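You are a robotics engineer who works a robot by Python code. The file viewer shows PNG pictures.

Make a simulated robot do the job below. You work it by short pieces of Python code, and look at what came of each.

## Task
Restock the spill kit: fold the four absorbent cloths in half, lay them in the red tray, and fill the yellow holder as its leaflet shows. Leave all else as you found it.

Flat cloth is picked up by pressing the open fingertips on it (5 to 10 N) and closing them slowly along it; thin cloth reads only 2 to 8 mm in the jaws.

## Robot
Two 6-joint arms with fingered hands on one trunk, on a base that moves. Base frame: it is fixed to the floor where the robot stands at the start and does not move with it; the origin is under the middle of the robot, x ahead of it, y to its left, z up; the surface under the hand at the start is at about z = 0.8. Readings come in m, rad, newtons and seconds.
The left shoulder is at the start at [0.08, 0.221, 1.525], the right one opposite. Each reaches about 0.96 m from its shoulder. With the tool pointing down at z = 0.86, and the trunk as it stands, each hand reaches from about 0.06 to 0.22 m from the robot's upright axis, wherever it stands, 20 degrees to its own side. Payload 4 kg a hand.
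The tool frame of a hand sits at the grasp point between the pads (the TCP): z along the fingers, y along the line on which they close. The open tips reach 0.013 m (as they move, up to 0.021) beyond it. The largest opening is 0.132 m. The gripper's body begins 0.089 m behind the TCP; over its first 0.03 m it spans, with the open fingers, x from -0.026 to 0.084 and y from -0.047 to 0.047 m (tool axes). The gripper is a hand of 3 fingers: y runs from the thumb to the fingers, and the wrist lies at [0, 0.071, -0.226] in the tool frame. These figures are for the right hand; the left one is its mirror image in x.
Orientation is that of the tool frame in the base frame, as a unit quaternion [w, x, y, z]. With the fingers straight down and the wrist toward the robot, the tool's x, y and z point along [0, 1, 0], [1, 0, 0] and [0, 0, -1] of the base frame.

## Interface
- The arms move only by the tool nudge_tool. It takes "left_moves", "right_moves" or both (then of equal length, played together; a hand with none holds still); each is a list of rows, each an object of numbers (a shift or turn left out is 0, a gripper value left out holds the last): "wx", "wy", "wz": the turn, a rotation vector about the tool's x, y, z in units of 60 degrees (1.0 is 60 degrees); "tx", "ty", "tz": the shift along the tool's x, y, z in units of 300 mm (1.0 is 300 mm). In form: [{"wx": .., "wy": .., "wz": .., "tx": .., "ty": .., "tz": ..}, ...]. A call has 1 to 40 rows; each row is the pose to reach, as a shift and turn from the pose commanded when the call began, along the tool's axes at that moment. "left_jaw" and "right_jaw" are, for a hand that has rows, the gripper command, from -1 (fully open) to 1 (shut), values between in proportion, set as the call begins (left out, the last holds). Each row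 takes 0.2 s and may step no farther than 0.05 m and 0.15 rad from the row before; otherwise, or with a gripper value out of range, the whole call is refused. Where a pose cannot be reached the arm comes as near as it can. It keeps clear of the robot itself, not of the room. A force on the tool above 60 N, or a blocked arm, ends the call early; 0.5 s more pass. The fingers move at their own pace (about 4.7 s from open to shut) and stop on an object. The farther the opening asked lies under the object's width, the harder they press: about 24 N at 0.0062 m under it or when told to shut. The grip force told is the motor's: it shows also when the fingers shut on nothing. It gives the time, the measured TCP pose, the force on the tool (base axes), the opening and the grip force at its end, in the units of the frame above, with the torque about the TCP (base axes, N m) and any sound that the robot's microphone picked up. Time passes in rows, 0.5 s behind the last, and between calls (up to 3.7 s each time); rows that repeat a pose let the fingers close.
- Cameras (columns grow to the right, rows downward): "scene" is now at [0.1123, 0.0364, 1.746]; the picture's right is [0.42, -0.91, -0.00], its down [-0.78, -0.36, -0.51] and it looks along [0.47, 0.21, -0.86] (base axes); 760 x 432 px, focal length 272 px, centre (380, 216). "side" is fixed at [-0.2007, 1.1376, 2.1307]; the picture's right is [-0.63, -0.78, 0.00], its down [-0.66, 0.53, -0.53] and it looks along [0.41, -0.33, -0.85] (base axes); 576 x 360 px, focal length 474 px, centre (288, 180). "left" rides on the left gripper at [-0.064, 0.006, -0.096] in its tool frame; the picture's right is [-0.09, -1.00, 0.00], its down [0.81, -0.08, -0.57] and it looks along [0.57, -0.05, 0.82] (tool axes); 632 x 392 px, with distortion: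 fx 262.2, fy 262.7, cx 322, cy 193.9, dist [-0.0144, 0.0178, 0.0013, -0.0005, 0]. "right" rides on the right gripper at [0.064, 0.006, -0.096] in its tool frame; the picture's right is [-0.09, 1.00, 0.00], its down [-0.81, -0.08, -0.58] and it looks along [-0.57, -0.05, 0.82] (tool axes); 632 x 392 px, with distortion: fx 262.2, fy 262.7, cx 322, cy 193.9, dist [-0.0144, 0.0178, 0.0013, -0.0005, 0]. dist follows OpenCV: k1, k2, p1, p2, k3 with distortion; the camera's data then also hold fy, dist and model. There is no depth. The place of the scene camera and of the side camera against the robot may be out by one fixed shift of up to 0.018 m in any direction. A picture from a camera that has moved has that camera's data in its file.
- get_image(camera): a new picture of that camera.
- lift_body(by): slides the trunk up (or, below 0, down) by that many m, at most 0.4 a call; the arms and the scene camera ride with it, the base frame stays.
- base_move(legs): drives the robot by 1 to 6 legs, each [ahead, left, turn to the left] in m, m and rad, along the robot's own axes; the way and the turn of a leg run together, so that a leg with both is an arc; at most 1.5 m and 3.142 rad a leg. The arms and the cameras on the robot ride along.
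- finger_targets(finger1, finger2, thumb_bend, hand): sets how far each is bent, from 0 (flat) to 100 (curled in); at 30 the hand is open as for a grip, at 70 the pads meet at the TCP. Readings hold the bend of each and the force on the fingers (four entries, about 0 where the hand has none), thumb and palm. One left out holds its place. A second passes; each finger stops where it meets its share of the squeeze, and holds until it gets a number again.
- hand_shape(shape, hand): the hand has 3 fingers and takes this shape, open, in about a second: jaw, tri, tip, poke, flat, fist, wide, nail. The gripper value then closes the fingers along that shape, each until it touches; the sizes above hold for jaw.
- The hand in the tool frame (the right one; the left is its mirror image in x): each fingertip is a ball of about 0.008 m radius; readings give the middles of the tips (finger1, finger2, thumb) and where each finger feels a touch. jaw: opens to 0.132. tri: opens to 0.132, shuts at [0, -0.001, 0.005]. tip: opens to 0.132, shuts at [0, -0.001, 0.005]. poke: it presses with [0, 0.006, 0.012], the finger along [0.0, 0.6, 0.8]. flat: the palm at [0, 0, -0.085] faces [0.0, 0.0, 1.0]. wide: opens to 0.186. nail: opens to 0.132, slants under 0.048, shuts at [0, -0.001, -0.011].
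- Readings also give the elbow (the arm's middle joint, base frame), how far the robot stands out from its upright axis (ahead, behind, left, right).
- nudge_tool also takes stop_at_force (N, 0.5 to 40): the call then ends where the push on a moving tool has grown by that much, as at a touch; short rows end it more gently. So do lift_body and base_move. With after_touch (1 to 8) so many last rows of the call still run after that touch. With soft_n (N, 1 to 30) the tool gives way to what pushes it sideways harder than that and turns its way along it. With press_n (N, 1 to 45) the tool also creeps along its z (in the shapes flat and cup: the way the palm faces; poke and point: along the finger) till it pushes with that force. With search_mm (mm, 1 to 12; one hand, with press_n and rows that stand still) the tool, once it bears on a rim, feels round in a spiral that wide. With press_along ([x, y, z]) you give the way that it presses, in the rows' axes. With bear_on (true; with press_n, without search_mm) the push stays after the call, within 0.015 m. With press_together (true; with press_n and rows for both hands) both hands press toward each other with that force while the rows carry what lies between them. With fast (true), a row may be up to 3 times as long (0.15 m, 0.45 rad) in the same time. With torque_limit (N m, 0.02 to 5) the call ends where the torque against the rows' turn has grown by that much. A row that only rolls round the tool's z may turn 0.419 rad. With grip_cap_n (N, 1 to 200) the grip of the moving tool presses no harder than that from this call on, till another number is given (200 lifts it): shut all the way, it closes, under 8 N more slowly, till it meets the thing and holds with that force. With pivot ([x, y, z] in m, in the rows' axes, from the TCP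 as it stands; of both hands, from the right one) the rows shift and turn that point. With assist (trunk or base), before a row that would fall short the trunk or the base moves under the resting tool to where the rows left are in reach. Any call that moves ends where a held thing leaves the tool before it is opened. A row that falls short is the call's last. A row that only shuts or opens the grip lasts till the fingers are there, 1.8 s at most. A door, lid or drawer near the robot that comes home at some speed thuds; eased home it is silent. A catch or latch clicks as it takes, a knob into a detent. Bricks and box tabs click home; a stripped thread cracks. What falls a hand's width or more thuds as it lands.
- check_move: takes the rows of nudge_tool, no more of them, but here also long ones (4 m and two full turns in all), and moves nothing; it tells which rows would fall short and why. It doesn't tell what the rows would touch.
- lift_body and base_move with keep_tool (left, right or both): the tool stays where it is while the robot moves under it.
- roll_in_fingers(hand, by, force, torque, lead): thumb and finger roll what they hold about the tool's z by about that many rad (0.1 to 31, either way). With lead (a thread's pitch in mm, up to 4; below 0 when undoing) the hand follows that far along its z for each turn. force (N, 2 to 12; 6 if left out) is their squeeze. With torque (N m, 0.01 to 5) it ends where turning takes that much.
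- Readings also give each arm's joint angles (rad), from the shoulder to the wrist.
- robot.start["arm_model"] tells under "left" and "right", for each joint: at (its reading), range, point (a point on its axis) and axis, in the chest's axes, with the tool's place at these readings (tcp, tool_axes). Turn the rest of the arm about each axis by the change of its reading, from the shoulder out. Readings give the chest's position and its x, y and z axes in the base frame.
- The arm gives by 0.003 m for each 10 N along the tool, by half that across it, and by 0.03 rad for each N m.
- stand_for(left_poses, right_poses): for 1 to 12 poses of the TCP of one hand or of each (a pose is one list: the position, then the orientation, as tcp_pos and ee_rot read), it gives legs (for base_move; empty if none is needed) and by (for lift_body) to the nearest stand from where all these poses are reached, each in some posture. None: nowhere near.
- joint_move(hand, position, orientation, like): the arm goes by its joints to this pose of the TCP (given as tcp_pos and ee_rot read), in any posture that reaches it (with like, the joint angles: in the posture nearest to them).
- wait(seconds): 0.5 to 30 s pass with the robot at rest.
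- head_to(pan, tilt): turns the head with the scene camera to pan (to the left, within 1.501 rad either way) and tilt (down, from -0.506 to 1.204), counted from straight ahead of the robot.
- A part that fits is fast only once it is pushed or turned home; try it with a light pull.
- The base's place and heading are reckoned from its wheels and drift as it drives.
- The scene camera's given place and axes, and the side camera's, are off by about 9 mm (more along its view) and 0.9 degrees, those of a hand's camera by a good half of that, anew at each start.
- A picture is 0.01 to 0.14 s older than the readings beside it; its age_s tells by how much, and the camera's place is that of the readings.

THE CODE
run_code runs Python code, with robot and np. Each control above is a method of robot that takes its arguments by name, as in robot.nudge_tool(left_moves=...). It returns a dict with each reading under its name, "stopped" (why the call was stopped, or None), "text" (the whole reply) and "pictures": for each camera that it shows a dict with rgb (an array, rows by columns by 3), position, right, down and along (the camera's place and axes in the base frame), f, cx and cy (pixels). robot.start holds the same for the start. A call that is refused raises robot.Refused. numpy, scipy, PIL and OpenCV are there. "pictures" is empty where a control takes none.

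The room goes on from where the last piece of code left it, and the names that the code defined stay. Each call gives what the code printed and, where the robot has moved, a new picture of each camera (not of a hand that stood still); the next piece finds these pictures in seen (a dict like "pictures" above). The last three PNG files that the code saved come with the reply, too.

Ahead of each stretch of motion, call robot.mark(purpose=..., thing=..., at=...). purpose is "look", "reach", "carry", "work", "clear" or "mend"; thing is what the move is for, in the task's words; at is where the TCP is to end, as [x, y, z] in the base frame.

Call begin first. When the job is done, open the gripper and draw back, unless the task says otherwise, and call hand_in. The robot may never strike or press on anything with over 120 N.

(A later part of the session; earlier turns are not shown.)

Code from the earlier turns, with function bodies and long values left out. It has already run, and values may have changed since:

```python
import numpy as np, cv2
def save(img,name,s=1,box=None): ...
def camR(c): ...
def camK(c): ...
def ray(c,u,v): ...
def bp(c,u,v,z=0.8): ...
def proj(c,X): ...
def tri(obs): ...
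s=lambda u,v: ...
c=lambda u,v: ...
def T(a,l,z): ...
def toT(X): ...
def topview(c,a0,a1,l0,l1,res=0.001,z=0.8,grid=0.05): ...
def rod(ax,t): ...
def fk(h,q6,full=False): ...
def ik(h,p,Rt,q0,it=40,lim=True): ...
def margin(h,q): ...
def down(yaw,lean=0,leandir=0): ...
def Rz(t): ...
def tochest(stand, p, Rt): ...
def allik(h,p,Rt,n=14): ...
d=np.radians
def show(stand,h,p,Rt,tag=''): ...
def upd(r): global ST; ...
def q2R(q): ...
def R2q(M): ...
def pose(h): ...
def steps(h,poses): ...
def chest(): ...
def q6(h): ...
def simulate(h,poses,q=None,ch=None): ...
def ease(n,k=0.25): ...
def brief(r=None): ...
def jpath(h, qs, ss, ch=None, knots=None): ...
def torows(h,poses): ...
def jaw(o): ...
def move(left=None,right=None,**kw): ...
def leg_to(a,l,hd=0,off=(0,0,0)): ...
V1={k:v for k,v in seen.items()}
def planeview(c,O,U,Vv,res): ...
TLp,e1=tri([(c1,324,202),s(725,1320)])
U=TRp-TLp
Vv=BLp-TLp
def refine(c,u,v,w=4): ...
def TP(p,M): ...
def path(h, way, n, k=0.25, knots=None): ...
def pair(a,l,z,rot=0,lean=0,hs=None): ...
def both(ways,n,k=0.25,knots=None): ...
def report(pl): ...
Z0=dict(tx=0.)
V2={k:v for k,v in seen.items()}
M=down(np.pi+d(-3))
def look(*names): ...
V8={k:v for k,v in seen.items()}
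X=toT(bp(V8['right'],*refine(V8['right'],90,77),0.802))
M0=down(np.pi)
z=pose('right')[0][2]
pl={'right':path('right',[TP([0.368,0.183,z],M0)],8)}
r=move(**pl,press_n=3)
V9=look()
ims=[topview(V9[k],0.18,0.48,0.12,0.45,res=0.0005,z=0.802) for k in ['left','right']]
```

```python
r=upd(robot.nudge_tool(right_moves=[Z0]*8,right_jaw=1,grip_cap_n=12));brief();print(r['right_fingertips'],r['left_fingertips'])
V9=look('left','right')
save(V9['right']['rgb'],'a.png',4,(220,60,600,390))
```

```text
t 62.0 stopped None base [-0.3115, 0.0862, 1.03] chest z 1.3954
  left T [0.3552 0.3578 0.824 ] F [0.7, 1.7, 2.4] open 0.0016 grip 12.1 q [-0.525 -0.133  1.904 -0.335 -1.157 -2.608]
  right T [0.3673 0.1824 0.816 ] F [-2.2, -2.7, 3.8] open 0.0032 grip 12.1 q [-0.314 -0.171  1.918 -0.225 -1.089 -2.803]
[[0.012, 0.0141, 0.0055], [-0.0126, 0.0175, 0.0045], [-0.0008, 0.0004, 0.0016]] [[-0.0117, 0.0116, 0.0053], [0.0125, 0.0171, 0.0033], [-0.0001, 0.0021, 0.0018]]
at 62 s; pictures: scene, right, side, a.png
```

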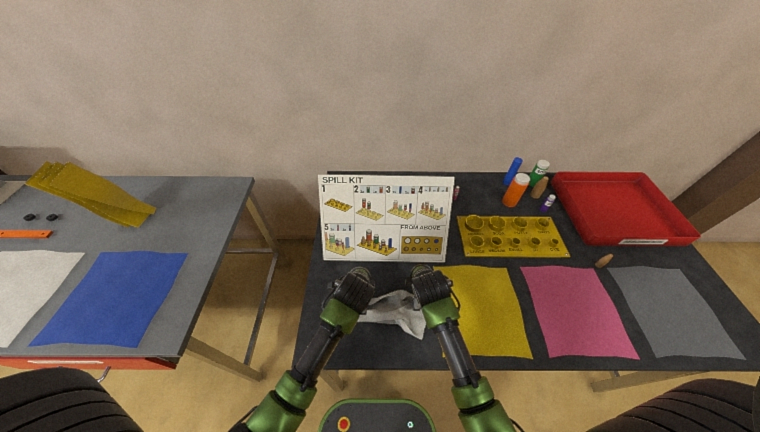

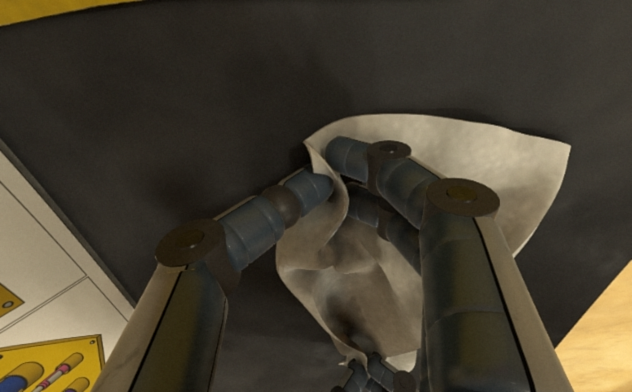

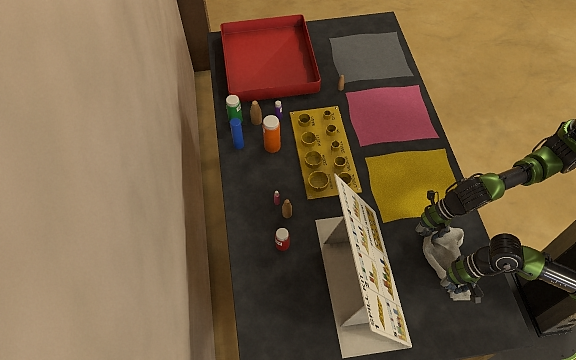

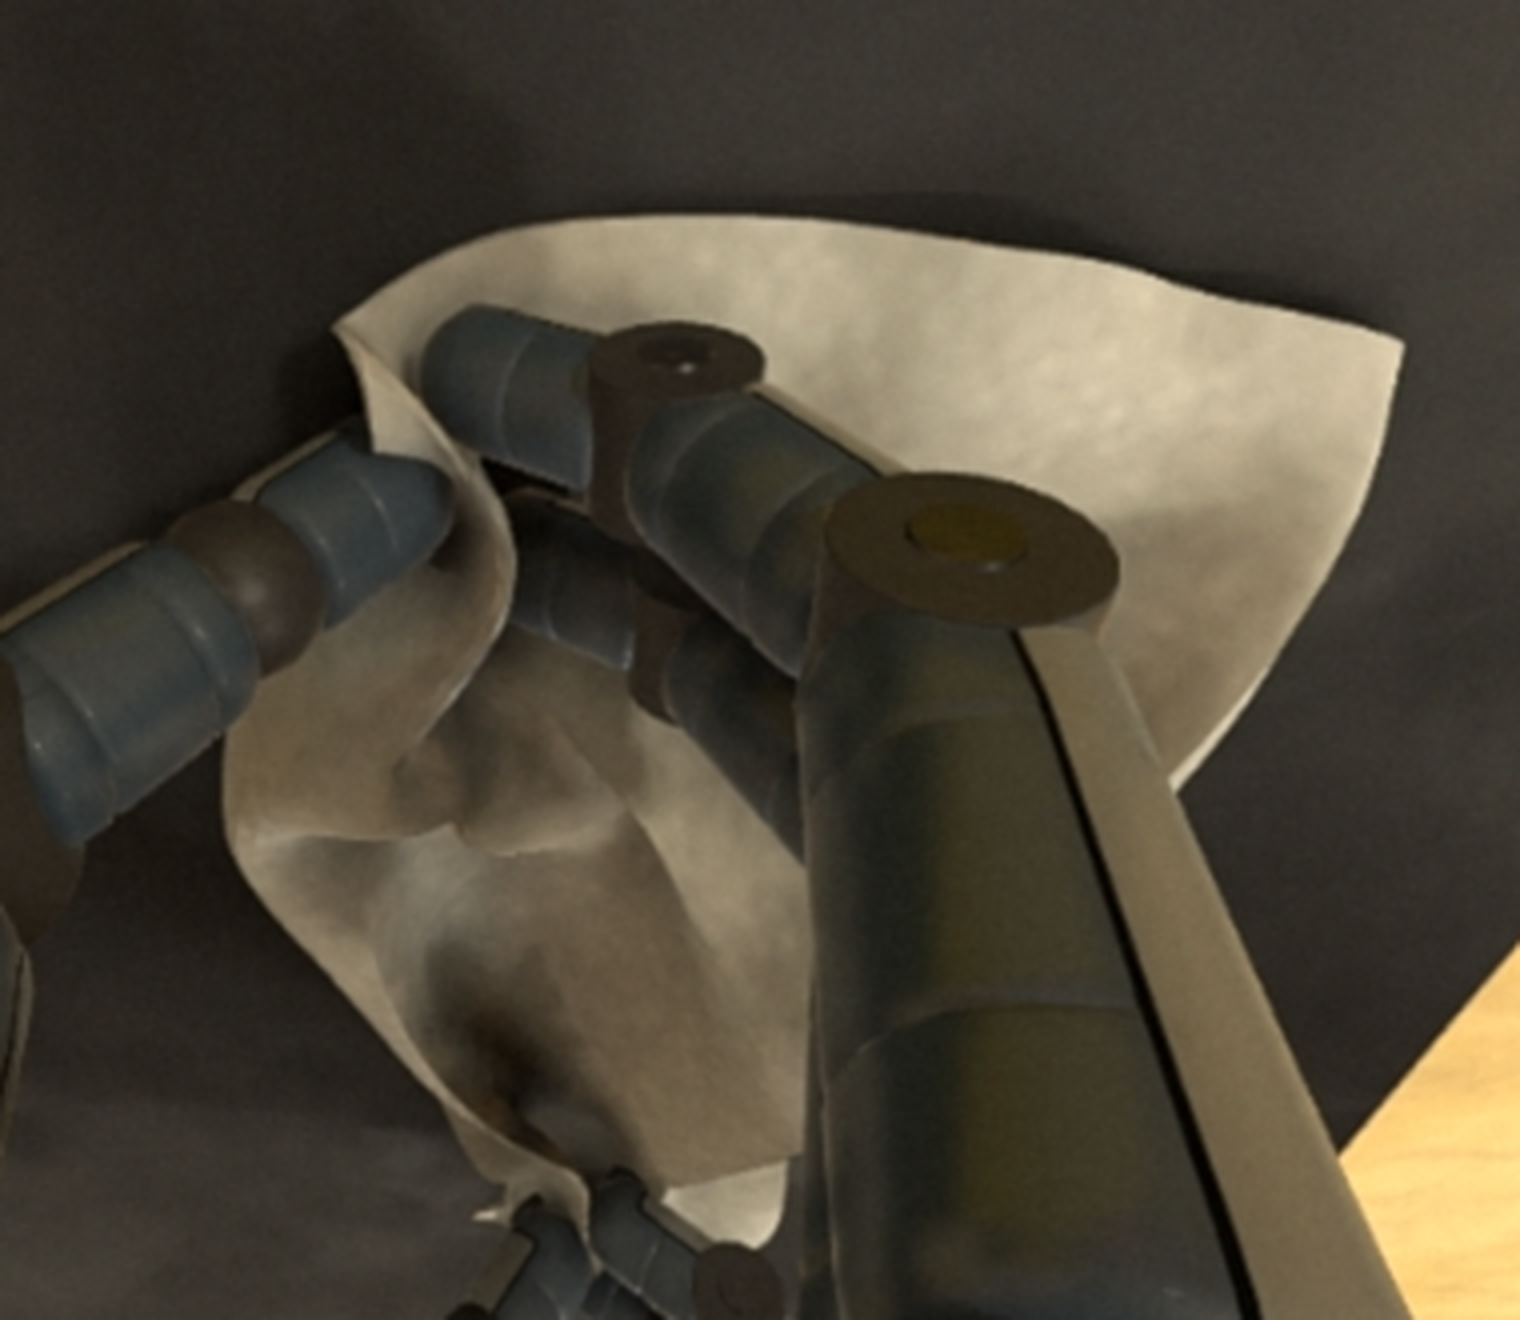

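```python
for zz,aa,ln in [(1.13,0.40,0),(1.13,0.42,15),(1.13,0.42,25)]:
    pl=both([pair(0.37,0.275,0.88,0,hs=0.092),pair(aa,0.275,zz,0,d(ln),hs=0.094)],20);print(zz,aa,ln);report(pl)
def test(stand,pts,hs):
    for h,sg in (('left',1),('right',-1)):
        q=np.array([-0.3,0.3,1.5,-0.3,-1,-2.7]);out=[]
        for a,l,z,ln in pts:
            q,e=ik(h,*tochest(stand,[a,l+sg*hs,z],down(np.pi,d(ln))),q);out.append((round(e,3),margin(h,q).round(2).tolist()[2:],q[4].round(2)))
        print(stand,h,*out,sep='\n   ')
pts=[(0.80,-0.62,1.13,25),(0.80,-0.62,1.06,25),(0.67,-0.62,0.93,20),(0.80,-0.62,0.83,15),(0.80,-0.62,0.82,0)]
test((-0.04,-0.62,0,1.395),pts,0.094)
test((-0.04,-0.62,0,1.30),pts,0.094)
```

```text
1.13 0.4 0
left steps [0.019 0.015] err 0.0017 margin [1.35 1.03 0.3  2.54 0.   0.08] elbow z 1.019 q5 -1.17
right steps [0.02  0.003] err 0.0078 margin [1.55 0.99 0.23 2.64 0.   0.  ] elbow z 1.019 q5 -1.1
1.13 0.42 15
left steps [0.02 0.03] err 0.0001 margin [1.35 1.03 0.21 2.45 0.27 0.1 ] elbow z 1.019 q5 -1.17
right steps [0.02 0.03] err 0.0024 margin [1.55 0.99 0.14 2.62 0.28 0.  ] elbow z 1.019 q5 -1.1
1.13 0.42 25
left steps [0.02 0.05] err 0.0001 margin [1.33 1.03 0.14 2.37 0.45 0.14] elbow z 1.019 q5 -1.17
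right steps [0.02 0.05] err 0.0001 margin [1.53 0.99 0.07 2.57 0.47 0.02] elbow z 1.019 q5 -1.1
(-0.04, -0.62, 0, 1.395)
   left
   (np.float64(0.0), [1.25, 2.64, 1.02, 0.08], np.float64(-0.98))
   (np.float64(0.0), [1.17, 2.61, 1.17, 0.12], np.float64(-0.84))
   (np.float64(0.0), [1.05, 2.57, 1.16, 0.19], np.float64(-0.85))
   (np.float64(0.03), [0.0, 2.04, 1.89, 0.79], np.float64(-0.12))
   (np.float64(0.065), [0.4, 2.74, 1.37, 0.09], np.float64(-0.63))
(-0.04, -0.62, 0, 1.395)
   right
   (np.float64(0.0), [1.25, 2.64, 1.02, 0.08], np.float64(-0.98))
   (np.float64(0.0), [1.17, 2.61, 1.17, 0.12], np.float64(-0.84))
   (np.float64(0.0), [1.05, 2.57, 1.16, 0.19], np.float64(-0.85))
   (np.float64(0.03), [0.0, 2.04, 1.89, 0.79], np.float64(-0.12))
   (np.float64(0.065), [0.4, 2.74, 1.37, 0.09], np.float64(-0.64))
(-0.04, -0.62, 0, 1.3)
   left
   (np.float64(0.0), [1.25, 2.66, 0.86, 0.04], np.float64(-1.15))
   (np.float64(0.0), [1.26, 2.64, 0.98, 0.07], np.float64(-1.03))
   (np.float64(0.0), [0.88, 2.61, 0.92, 0.11], np.float64(-1.09))
   (np.float64(0.0), [0.66, 2.58, 1.4, 0.21], np.float64(-0.6))
   (np.float64(0.029), [0.0, 2.67, 1.45, 0.16], np.float64(-0.55))
(-0.04, -0.62, 0, 1.3)
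   right
   (np.float64(0.0), [1.25, 2.66, 0.86, 0.03], np.float64(-1.15))
   (np.float64(0.0), [1.26, 2.64, 0.98, 0.06], np.float64(-1.03))
   (np.float64(0.0), [0.88, 2.61, 0.92, 0.11], np.float64(-1.09))
   (np.float64(0.0), [0.66, 2.58, 1.4, 0.21], np.float64(-0.61))
   (np.float64(0.029), [0.0, 2.67, 1.45, 0.16], np.float64(-0.55))
at 62 s; pictures: none, as the robot has not moved
```

```python
robot.mark(purpose='mend',thing='white absorbent cloth: lift it by two corners so it hangs flat',at=T(0.42,0.30,1.13).tolist())
pl=both([pair(0.362,0.278,0.88,d(-1),hs=0.092),pair(0.37,0.295,1.0,d(-1),d(8),hs=0.094),pair(0.42,0.305,1.13,d(-1),d(25),hs=0.094)],22,k=0.3);report(pl)
r=move(**pl);brief();print(r['left_fingertips'],r['right_fingertips'])
```

```text
left steps [0.019 0.041] err 0.0001 margin [1.35 1.03 0.1  2.47 0.46 0.08] elbow z 1.019 q5 -1.16
right steps [0.019 0.041] err 0.0001 margin [1.42 0.99 0.1  2.46 0.46 0.08] elbow z 1.019 q5 -1.1
t 66.8 stopped None base [-0.3115, 0.0862, 1.03] chest z 1.3953
  left T [0.4203 0.3991 1.13  ] F [1.7, 2.3, 4.1] open 0.0014 grip 11.6 q [-0.452  0.124  2.492 -0.403 -1.52  -2.918]
  right T [0.4178 0.211  1.1289] F [0.5, -1.1, -0.3] open 0.0028 grip 12.5 q [-0.447  0.12   2.492 -0.398 -1.517 -2.916]
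[[-0.0117, 0.0116, 0.0053], [0.0125, 0.0171, 0.0033], [-0.0001, 0.0021, 0.0018]] [[0.0117, 0.0125, 0.0058], [-0.0122, 0.0159, 0.0036], [-0.0008, 0.0004, 0.0016]]
at 67 s; pictures: scene, right, left, side
```

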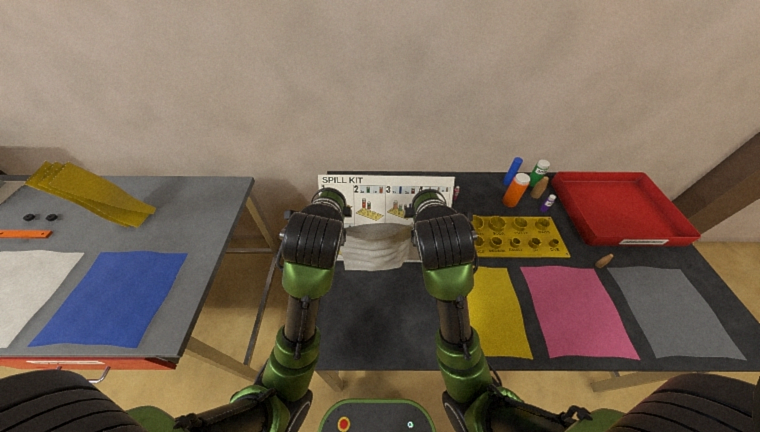

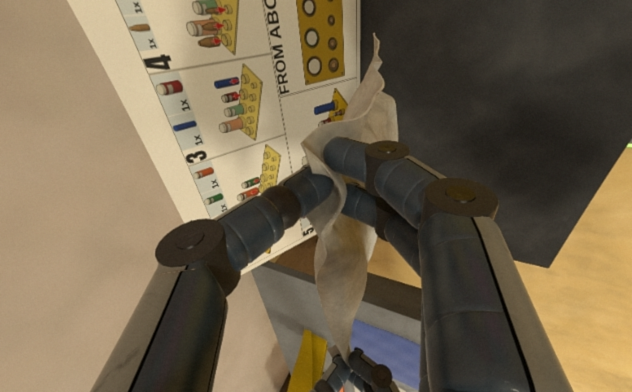

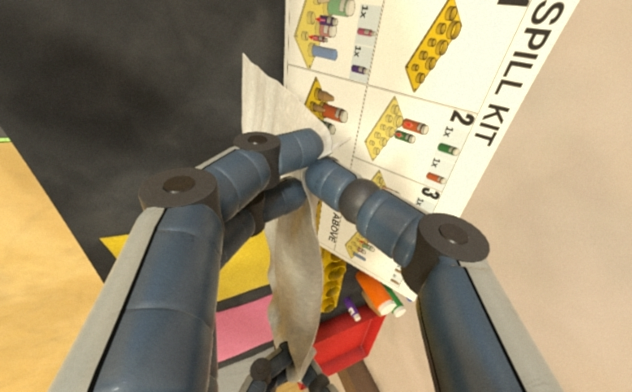

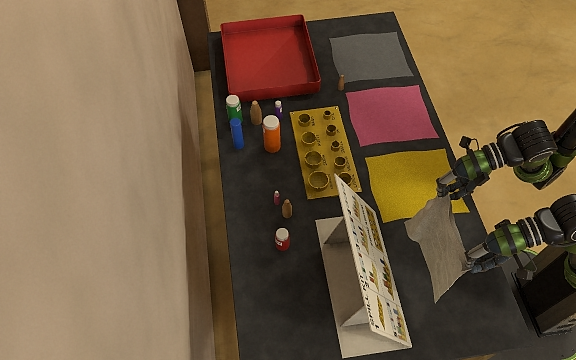

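```python
V10={k:v for k,v in seen.items()}
save(V2['scene']['rgb'],'a.png',6,(480,150,730,290))
save(V1['side']['rgb'],'b.png',10,(205,0,365,125))
ims=[planeview(V10[k],TLp-0.05*U-0.05*Vv,1.1*U,1.1*Vv,0.0005) for k in ['left','right']]
save(np.vstack(ims),'c.png')
```

```text
at 67 s; pictures: a.png, b.png, c.png
```

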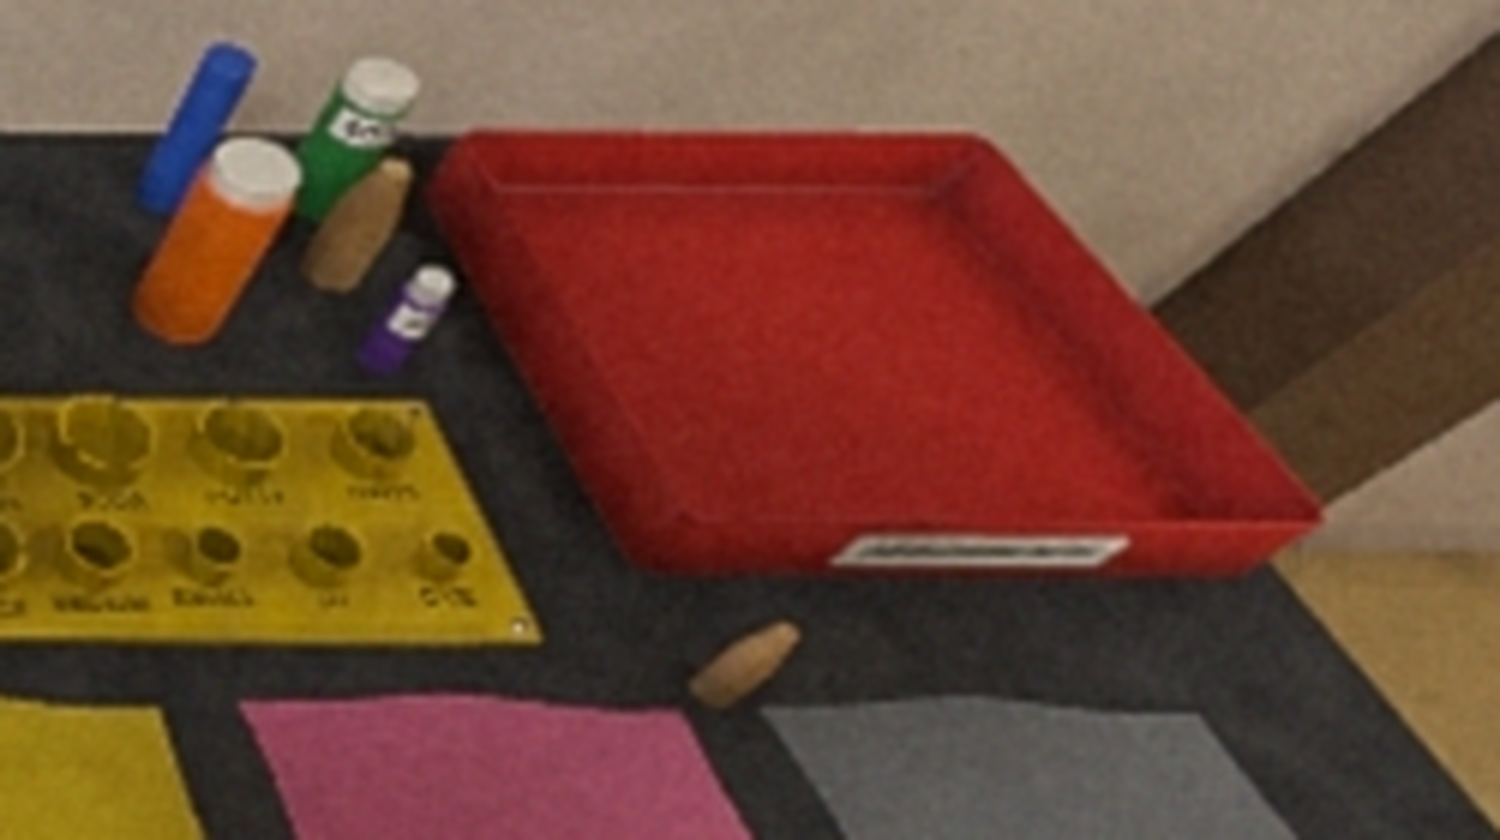

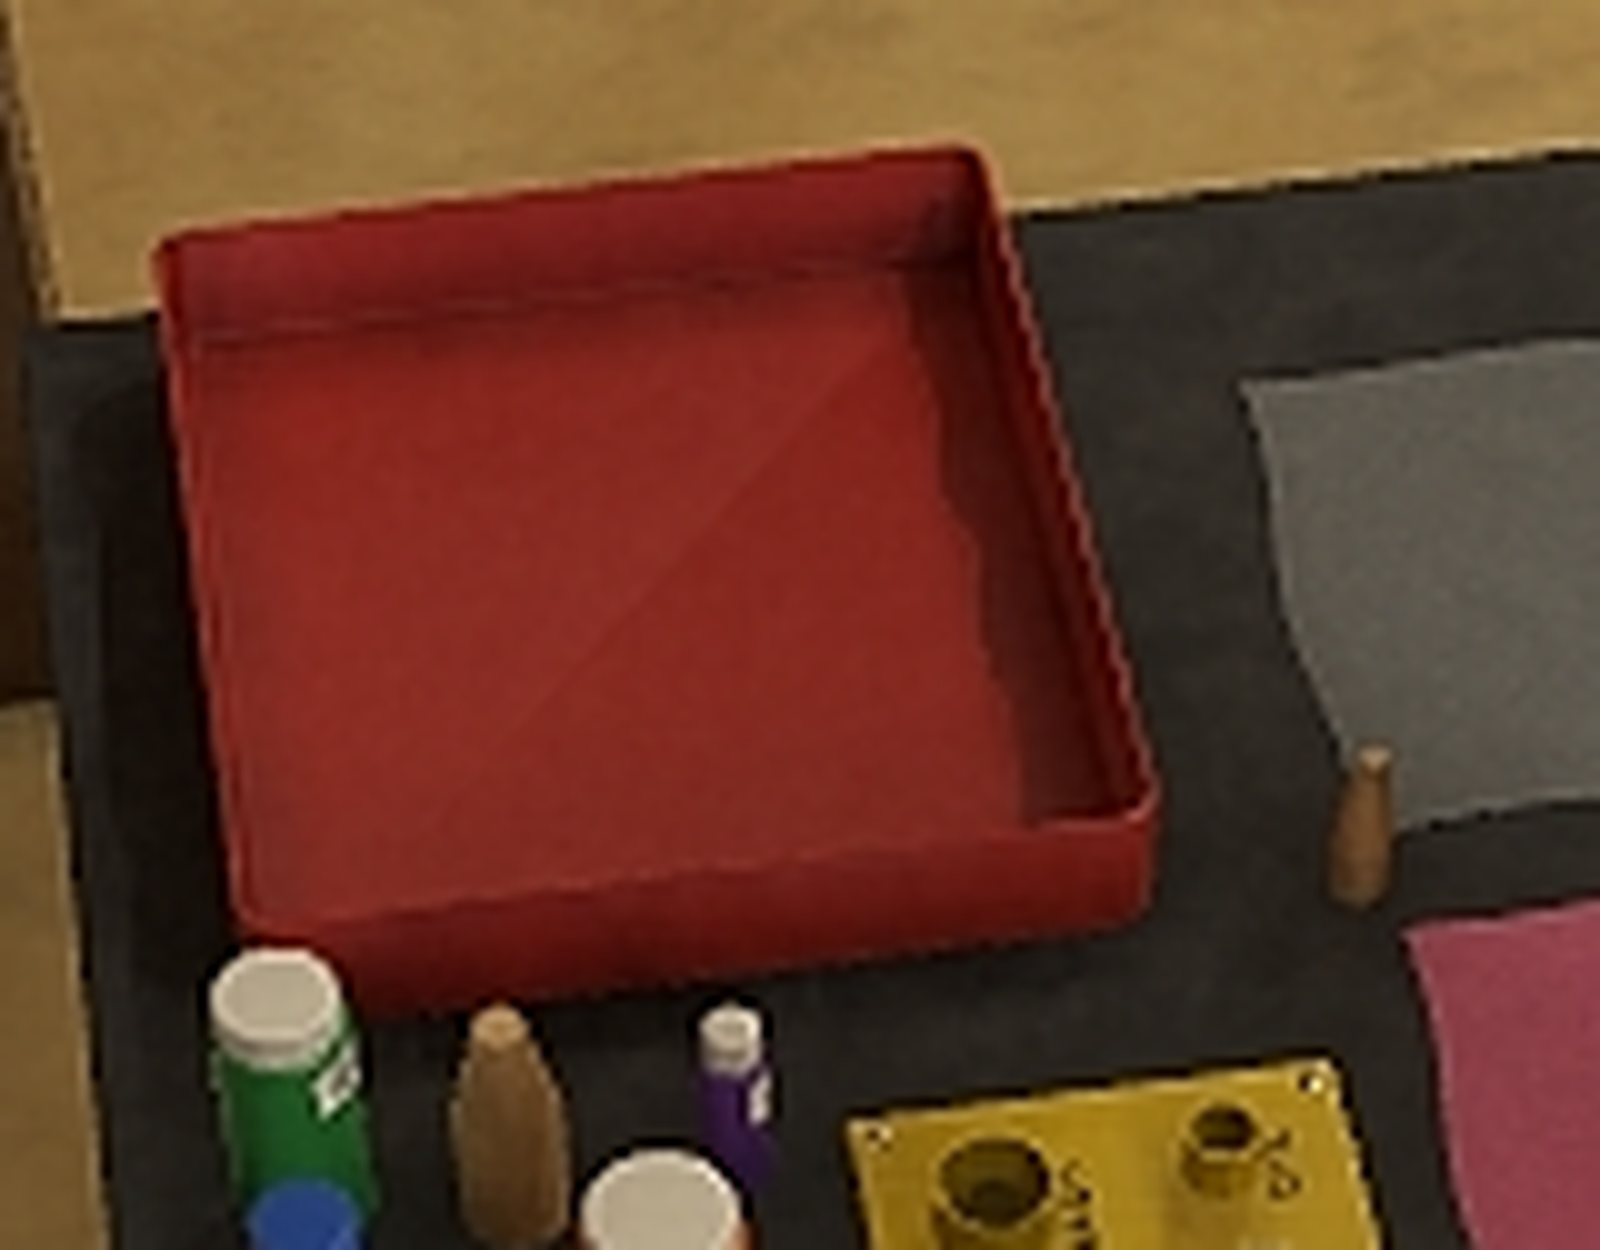

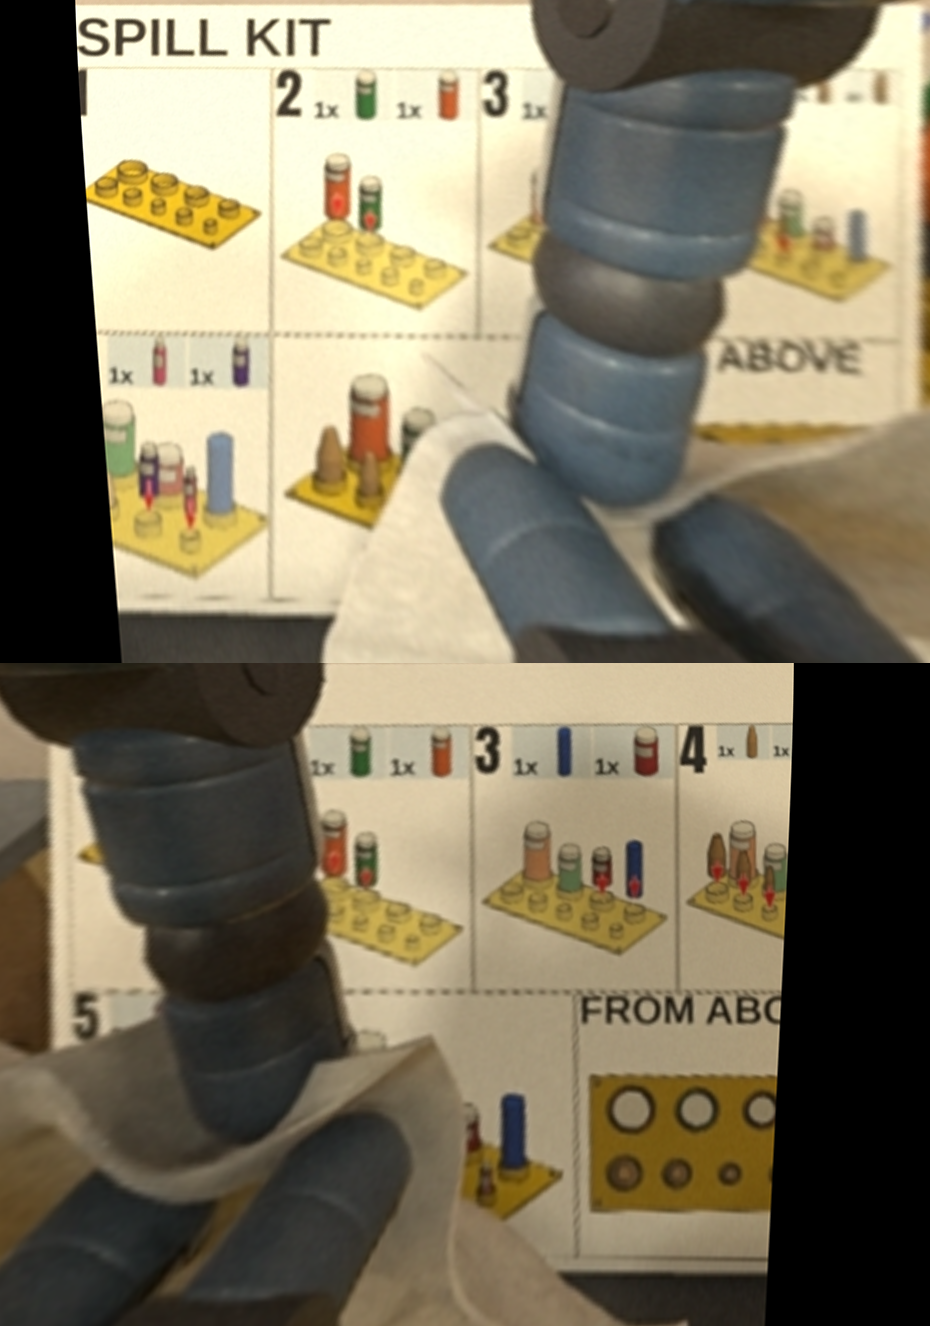

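```python
sc=lambda u,v:(V2['scene'],480+u/6-0.5,150+v/6-0.5)
sd=lambda u,v:(V1['side'],205+u/10-0.5,v/10-0.5)
for n,o in [('rim near right',[sc(1335,522),sd(980,140)]),('rim far right',[sc(978,131),sd(150,240)]),('rim near left',[sc(680,520),sd(1165,812)]),('rim far left',[sc(458,131),sd(240,930)]),('plug tip',[sc(787,631),sd(1375,755)]),('grey fr',[sc(1198,713),sd(1240,381)]),('holder nr',[sc(543,643),sd(1330,1060)])]:
    X,e=tri(o);print(n,toT(X),e)
for n,o in [('cloth bl',[(V10['left'],243,53),(V10['side'],435,302)]),('cloth br',[(V10['right'],375,33),(V10['side'],410,218)])]:
    X,e=tri(o);print(n,toT(X),e)
for u,v in [(300,369.5),(520,370),(755,370)]:print(toT(bp(V2['scene'],u,v)))
save(topview(V2['scene'],0.1,1.05,-0.9,0.62,grid=0.1),'a.png')
```

```text
rim near right [ 0.5788 -0.8596  0.8143] [array([ 1.1, -0.2]), array([-0. ,  0.7])]
rim far right [ 0.9258 -0.8572  0.811 ] [array([ 0.3, -0.1]), array([0. , 0.2])]
rim near left [ 0.5772 -0.4571  0.8288] [array([ 2. , -0.6]), array([0.1, 1.6])]
rim far left [ 0.9212 -0.4668  0.8195] [array([ 0.2, -0.1]), array([0. , 0.2])]
plug tip [ 0.4961 -0.4692  0.8367] [array([ 1.4, -0.4]), array([0.1, 1. ])]
grey fr [ 0.4833 -0.7618  0.7566] [array([ 1.6, -0.3]), array([-0.,  1.])]
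holder nr [ 0.5259 -0.3801  0.7732] [array([ 1. , -0.3]), array([0.1, 0.9])]
cloth bl [0.4376 0.4161 0.8826] [array([-0.3, -1. ]), array([-0.2, -0.3])]
cloth br [0.4493 0.1761 0.9209] [array([4., 5.]), array([-1.7, -1.3])]
[0.1754 0.5243 0.8   ]
[ 0.1667 -0.0657  0.8   ]
[ 0.1587 -0.696   0.8   ]
at 67 s; pictures: a.png
```

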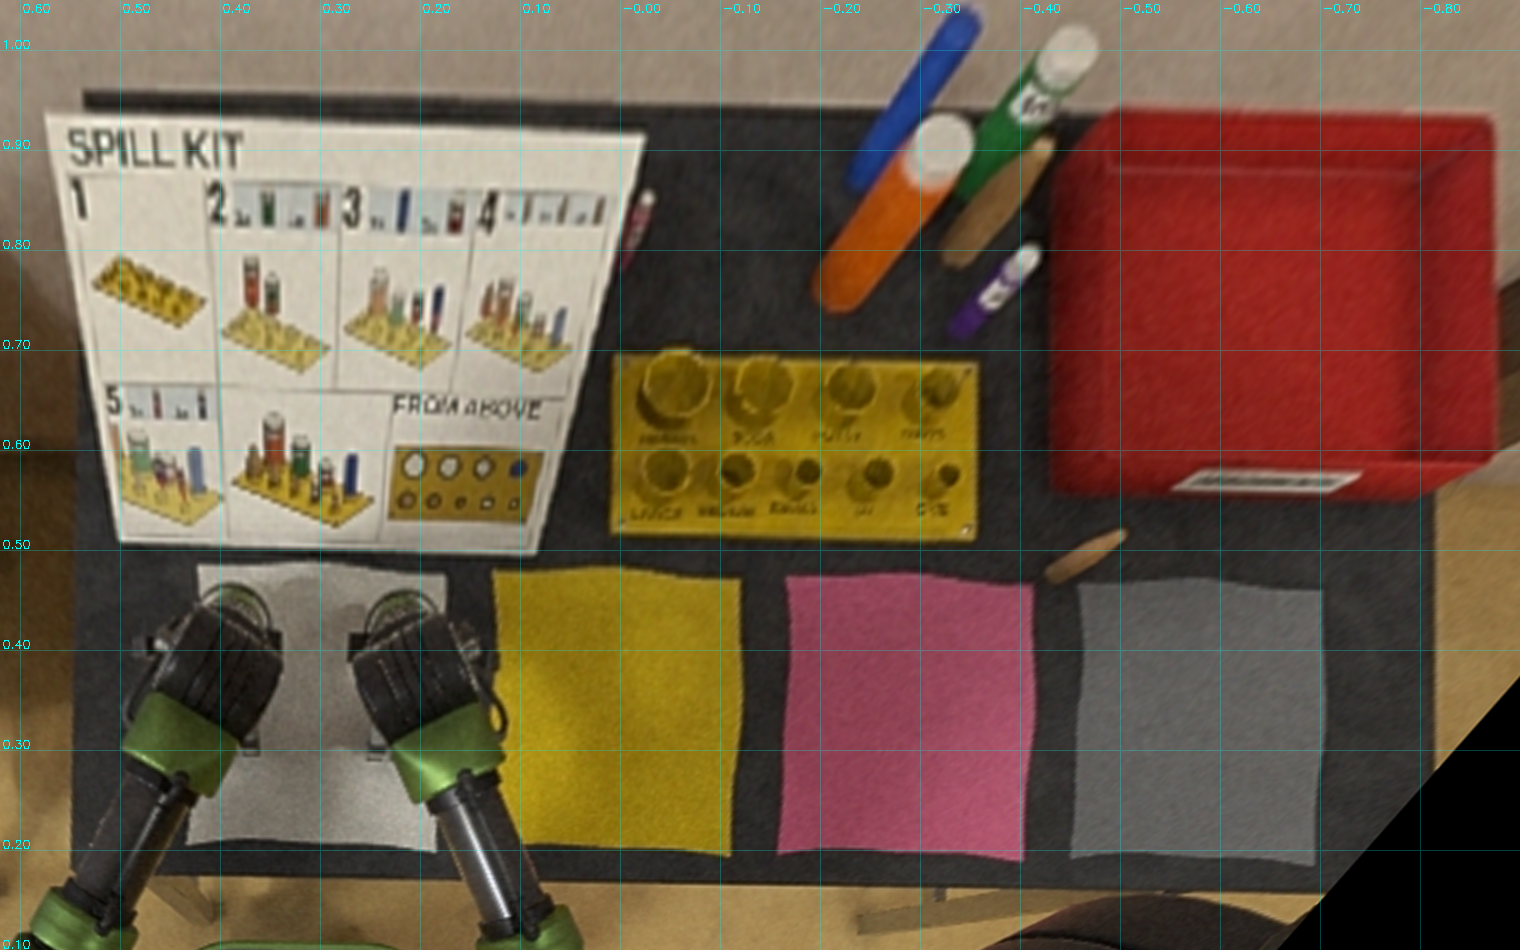

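```python
robot.mark(purpose='carry',thing='white absorbent cloth to the red tray',at=T(0.79,-0.615,1.06).tolist())
r=upd(robot.base_move(legs=[[0.028,-0.915,0.0]]));brief();print(r['left_fingertips'],r['right_fingertips'])
V11=look()
save(topview(V11['scene'],0.1,1.05,-0.95,-0.2,grid=0.05),'a.png',1.3)
```

```text
t 72.2 stopped None base [0.4811, -0.3657, 1.038] chest z 1.3953
  left T [ 0.4283 -0.5096  1.1301] F [1.2, 2.5, 5.0] open 0.0014 grip 11.9 q [-0.454  0.124  2.492 -0.405 -1.522 -2.922]
  right T [ 0.4273 -0.6981  1.1287] F [0.1, -1.1, -0.4] open 0.0028 grip 12.4 q [-0.447  0.119  2.492 -0.398 -1.517 -2.916]
[[-0.0117, 0.0116, 0.0053], [0.0125, 0.0171, 0.0033], [-0.0001, 0.0021, 0.0018]] [[0.0117, 0.0125, 0.0058], [-0.0122, 0.0159, 0.0036], [-0.0008, 0.0004, 0.0016]]
at 73 s; pictures: scene, right, left, side, a.png
```

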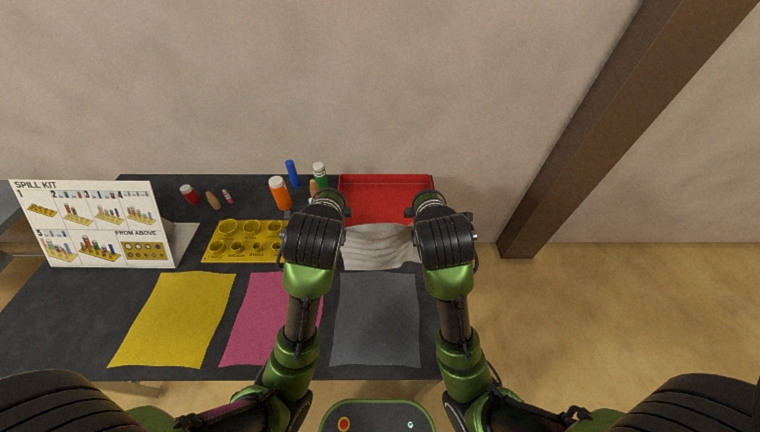

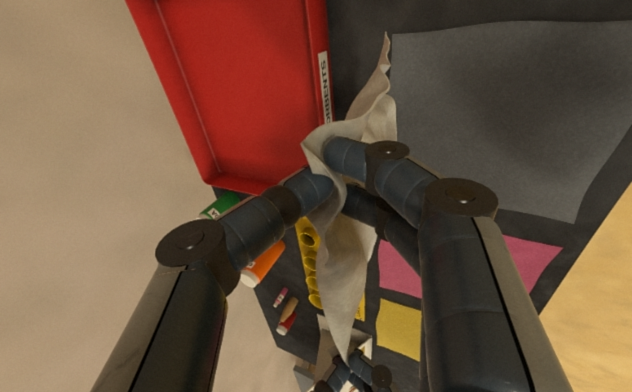

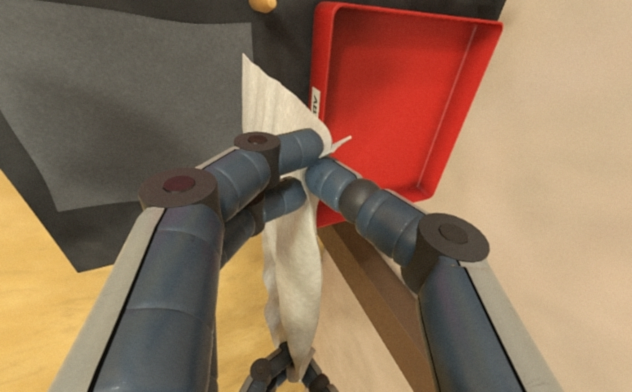

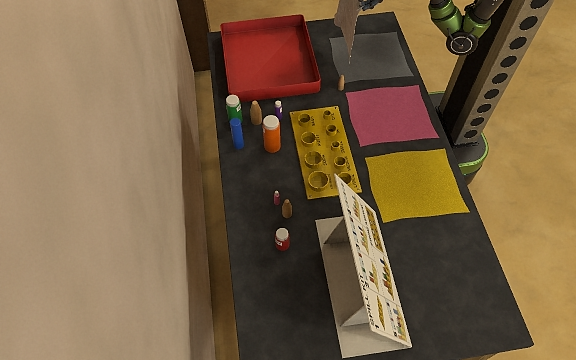

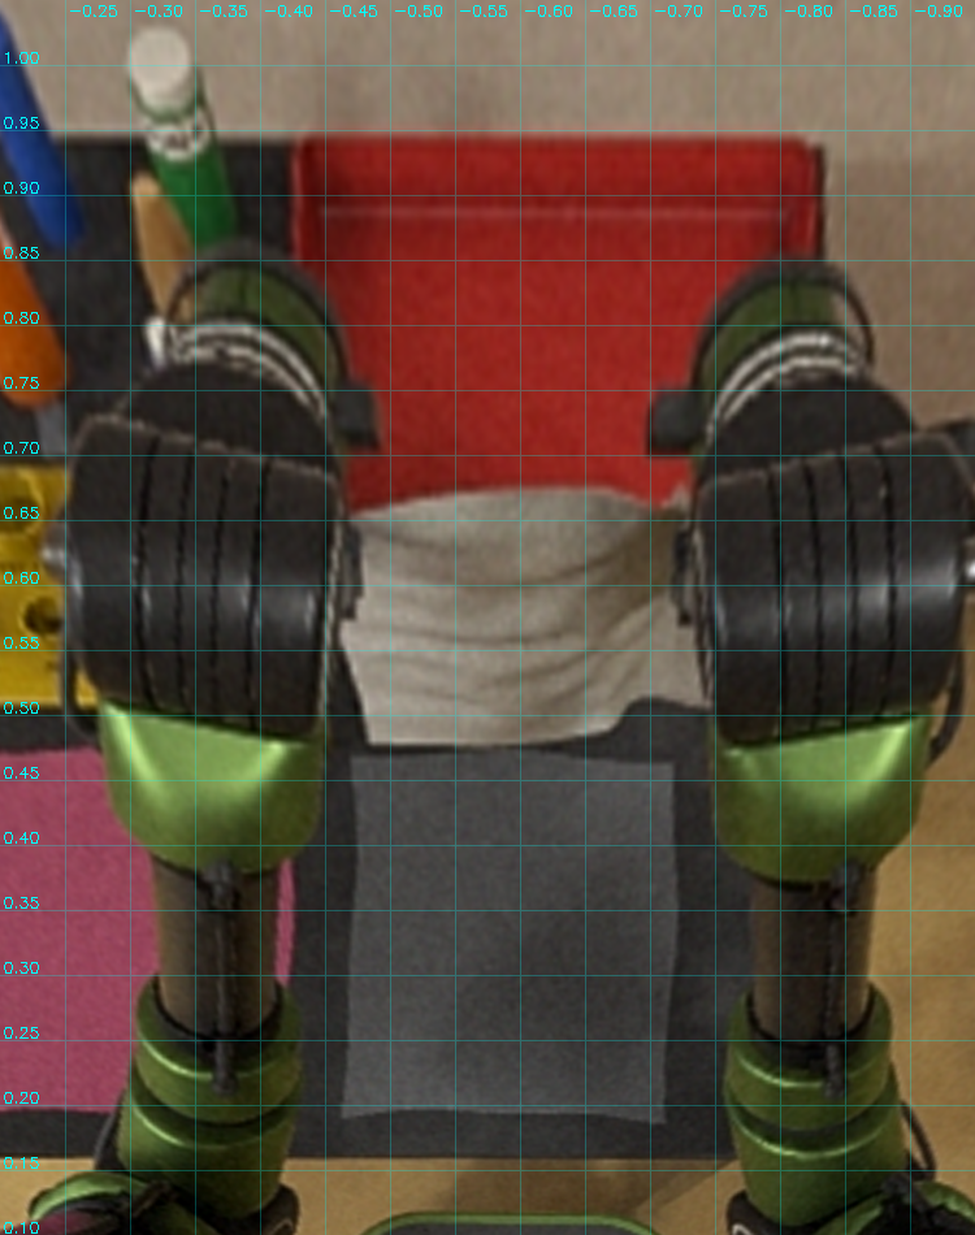

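```python
X,e=tri([(V11['left'],503,22),(V11['right'],204,183),(V11['scene'],339,174.5)]);print('rim far left',toT(X),e)
X,e=tri([(V11['left'],503,22),(V11['right'],204,183)]);print('rim far left',toT(X),e)
X,e=tri([(V11['left'],243,53),(V11['scene'],344,270)]);print('cloth bl',toT(X),e)
X,e=tri([(V11['right'],387,33),(V11['scene'],421,262)]);print('cloth br',toT(X),e)
for z in (0.803,0.855):
    ims=[topview(V11[k],0.42,1.0,-0.86,-0.38,res=0.001,z=z) for k in ['left','right','scene']]
    save(np.hstack(ims),'z%d.png'%(z*1000),1.1)
```

```text
rim far left [ 0.8935 -0.44    0.8577] [array([-1.2,  0.2]), array([4.1, 0.6]), array([ 0.8, -2.4])]
rim far left [ 0.9049 -0.4395  0.8557] [array([2.1, 0.2]), array([ 1.4, -0.4])]
cloth bl [ 0.4475 -0.4941  0.8619] [array([-2. , -2.2]), array([ 0.7, -0.7])]
cloth br [ 0.463  -0.7323  0.8757] [array([-1. ,  1.3]), array([0.4, 0.3])]
at 73 s; pictures: z803.png, z855.png
```

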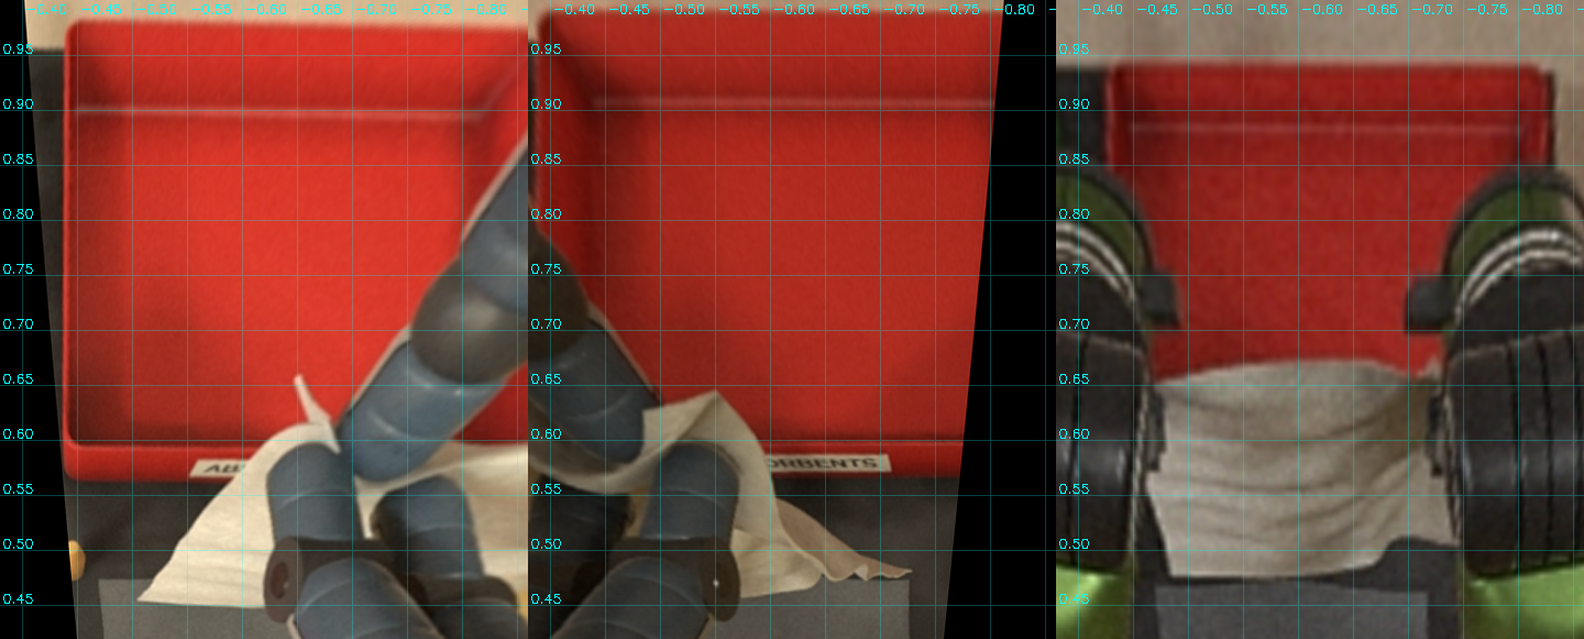

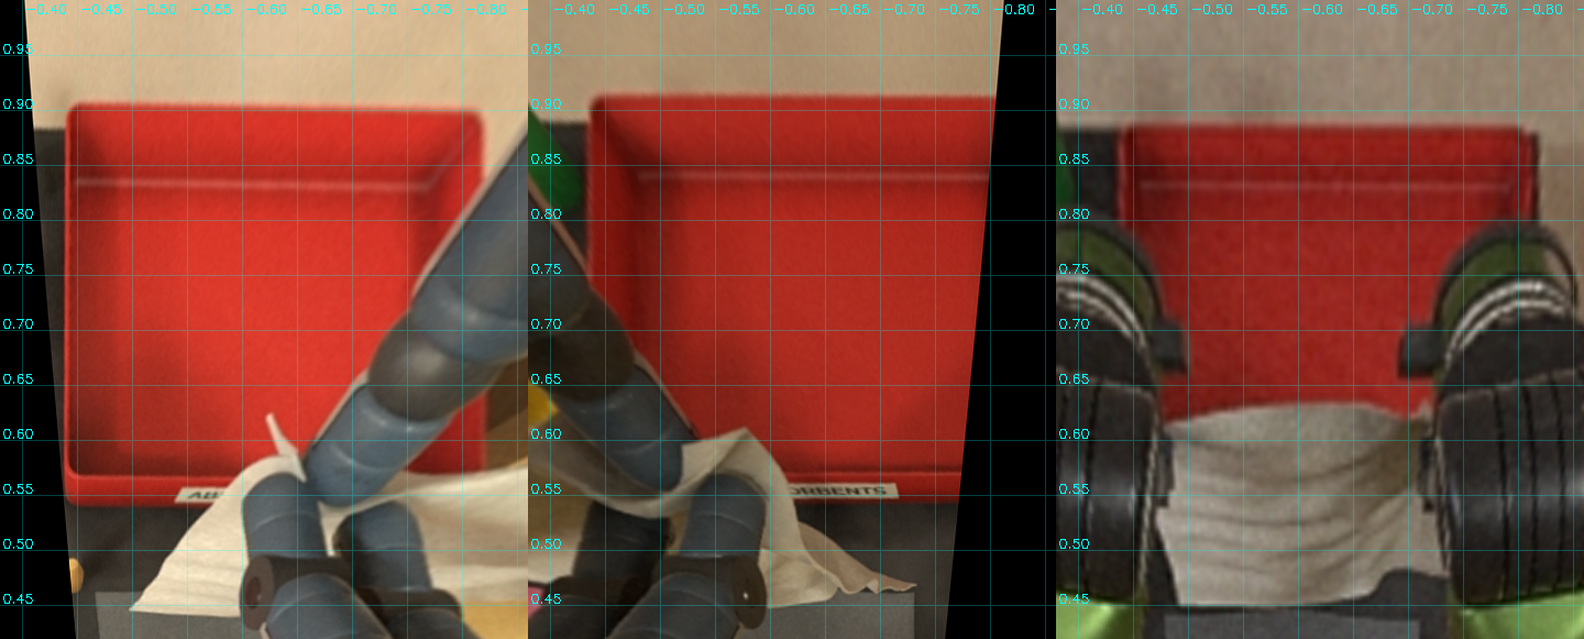

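```python
hs=0.094;tl=-0.614;tr_=d(-0.5)
pl=both([pair(0.52,-0.608,1.162,tr_,d(25),hs),pair(0.81,tl,1.165,tr_,d(25),hs)],20,k=0.35);report(pl)
cp,cR=chest();low=(cp-[0,0,0.095],cR)
for h in pl:
    q=simulate(h,pl[h])[-1][0]
    so=simulate(h,[pair(a,tl,z,tr_,d(ln),hs)[h] for a,z,ln in [(0.81,1.07,25),(0.73,0.99,22),(0.655,0.922,18),(0.73,0.885,15),(0.78,0.84,12)]],q,low)
    print([(round(x[1],4),margin(h,x[0]).min().round(2)) for x in so])
rr=robot.check_move(left_moves=torows('left',pl['left']),right_moves=torows('right',pl['right']));print(rr['text'][:300])
if rr['text'].startswith('every'):
    r=move(**pl);brief()
    if r['stopped'] is None:
        r=upd(robot.lift_body(by=-0.095));brief()
```

```text
left steps [0.027 0.001] err 0.0 margin [1.43 1.16 0.1  2.47 0.47 0.03] elbow z 1.03 q5 -0.9
right steps [0.027 0.002] err 0.0 margin [1.43 1.17 0.1  2.47 0.48 0.03] elbow z 1.03 q5 -0.91
[(np.float64(0.0), np.float64(0.09)), (np.float64(0.0), np.float64(0.1)), (np.float64(0.0), np.float64(0.12)), (np.float64(0.0), np.float64(0.14)), (np.float64(0.0001), np.float64(0.23))]
[(np.float64(0.0), np.float64(0.07)), (np.float64(0.0), np.float64(0.07)), (np.float64(0.0), np.float64(0.09)), (np.float64(0.0), np.float64(0.11)), (np.float64(0.0), np.float64(0.22))]
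every row is in reach
left fingertips at the last pose, as now bent (base frame): [[0.841, 0.44, 1.157], [0.859, 0.423, 1.156], [0.855, 0.441, 1.163]]
right fingertips at the last pose, as now bent (base frame): [[1.024, 0.332, 1.155], [1.001, 0.341, 1.155], [1.018, 0.347, 1.164]]
t 78.2 stopped None base [0.4811, -0.3657, 1.038] chest z 1.3953
  left T [ 0.8113 -0.5207  1.1657] F [1.2, 2.7, 4.3] open 0.0014 grip 11.7 q [-0.206  0.977  1.077 -0.229 -0.932 -2.918]
  right T [ 0.8099 -0.7087  1.1649] F [0.7, -1.2, -0.6] open 0.0028 grip 12.3 q [-0.187  0.969  1.093 -0.216 -0.939 -2.934]
t 80.1 stopped None base [0.4811, -0.3657, 1.038] chest z 1.3003
  left T [ 0.8105 -0.5205  1.072 ] F [1.3, 2.6, 4.6] open 0.0014 grip 11.4 q [-0.206  0.979  1.079 -0.229 -0.934 -2.918]
  right T [ 0.8093 -0.7085  1.0711] F [0.7, -1.1, -0.3] open 0.0028 grip 11.8 q [-0.187  0.972  1.091 -0.218 -0.941 -2.934]
at 80 s; pictures: scene, right, left, side
```

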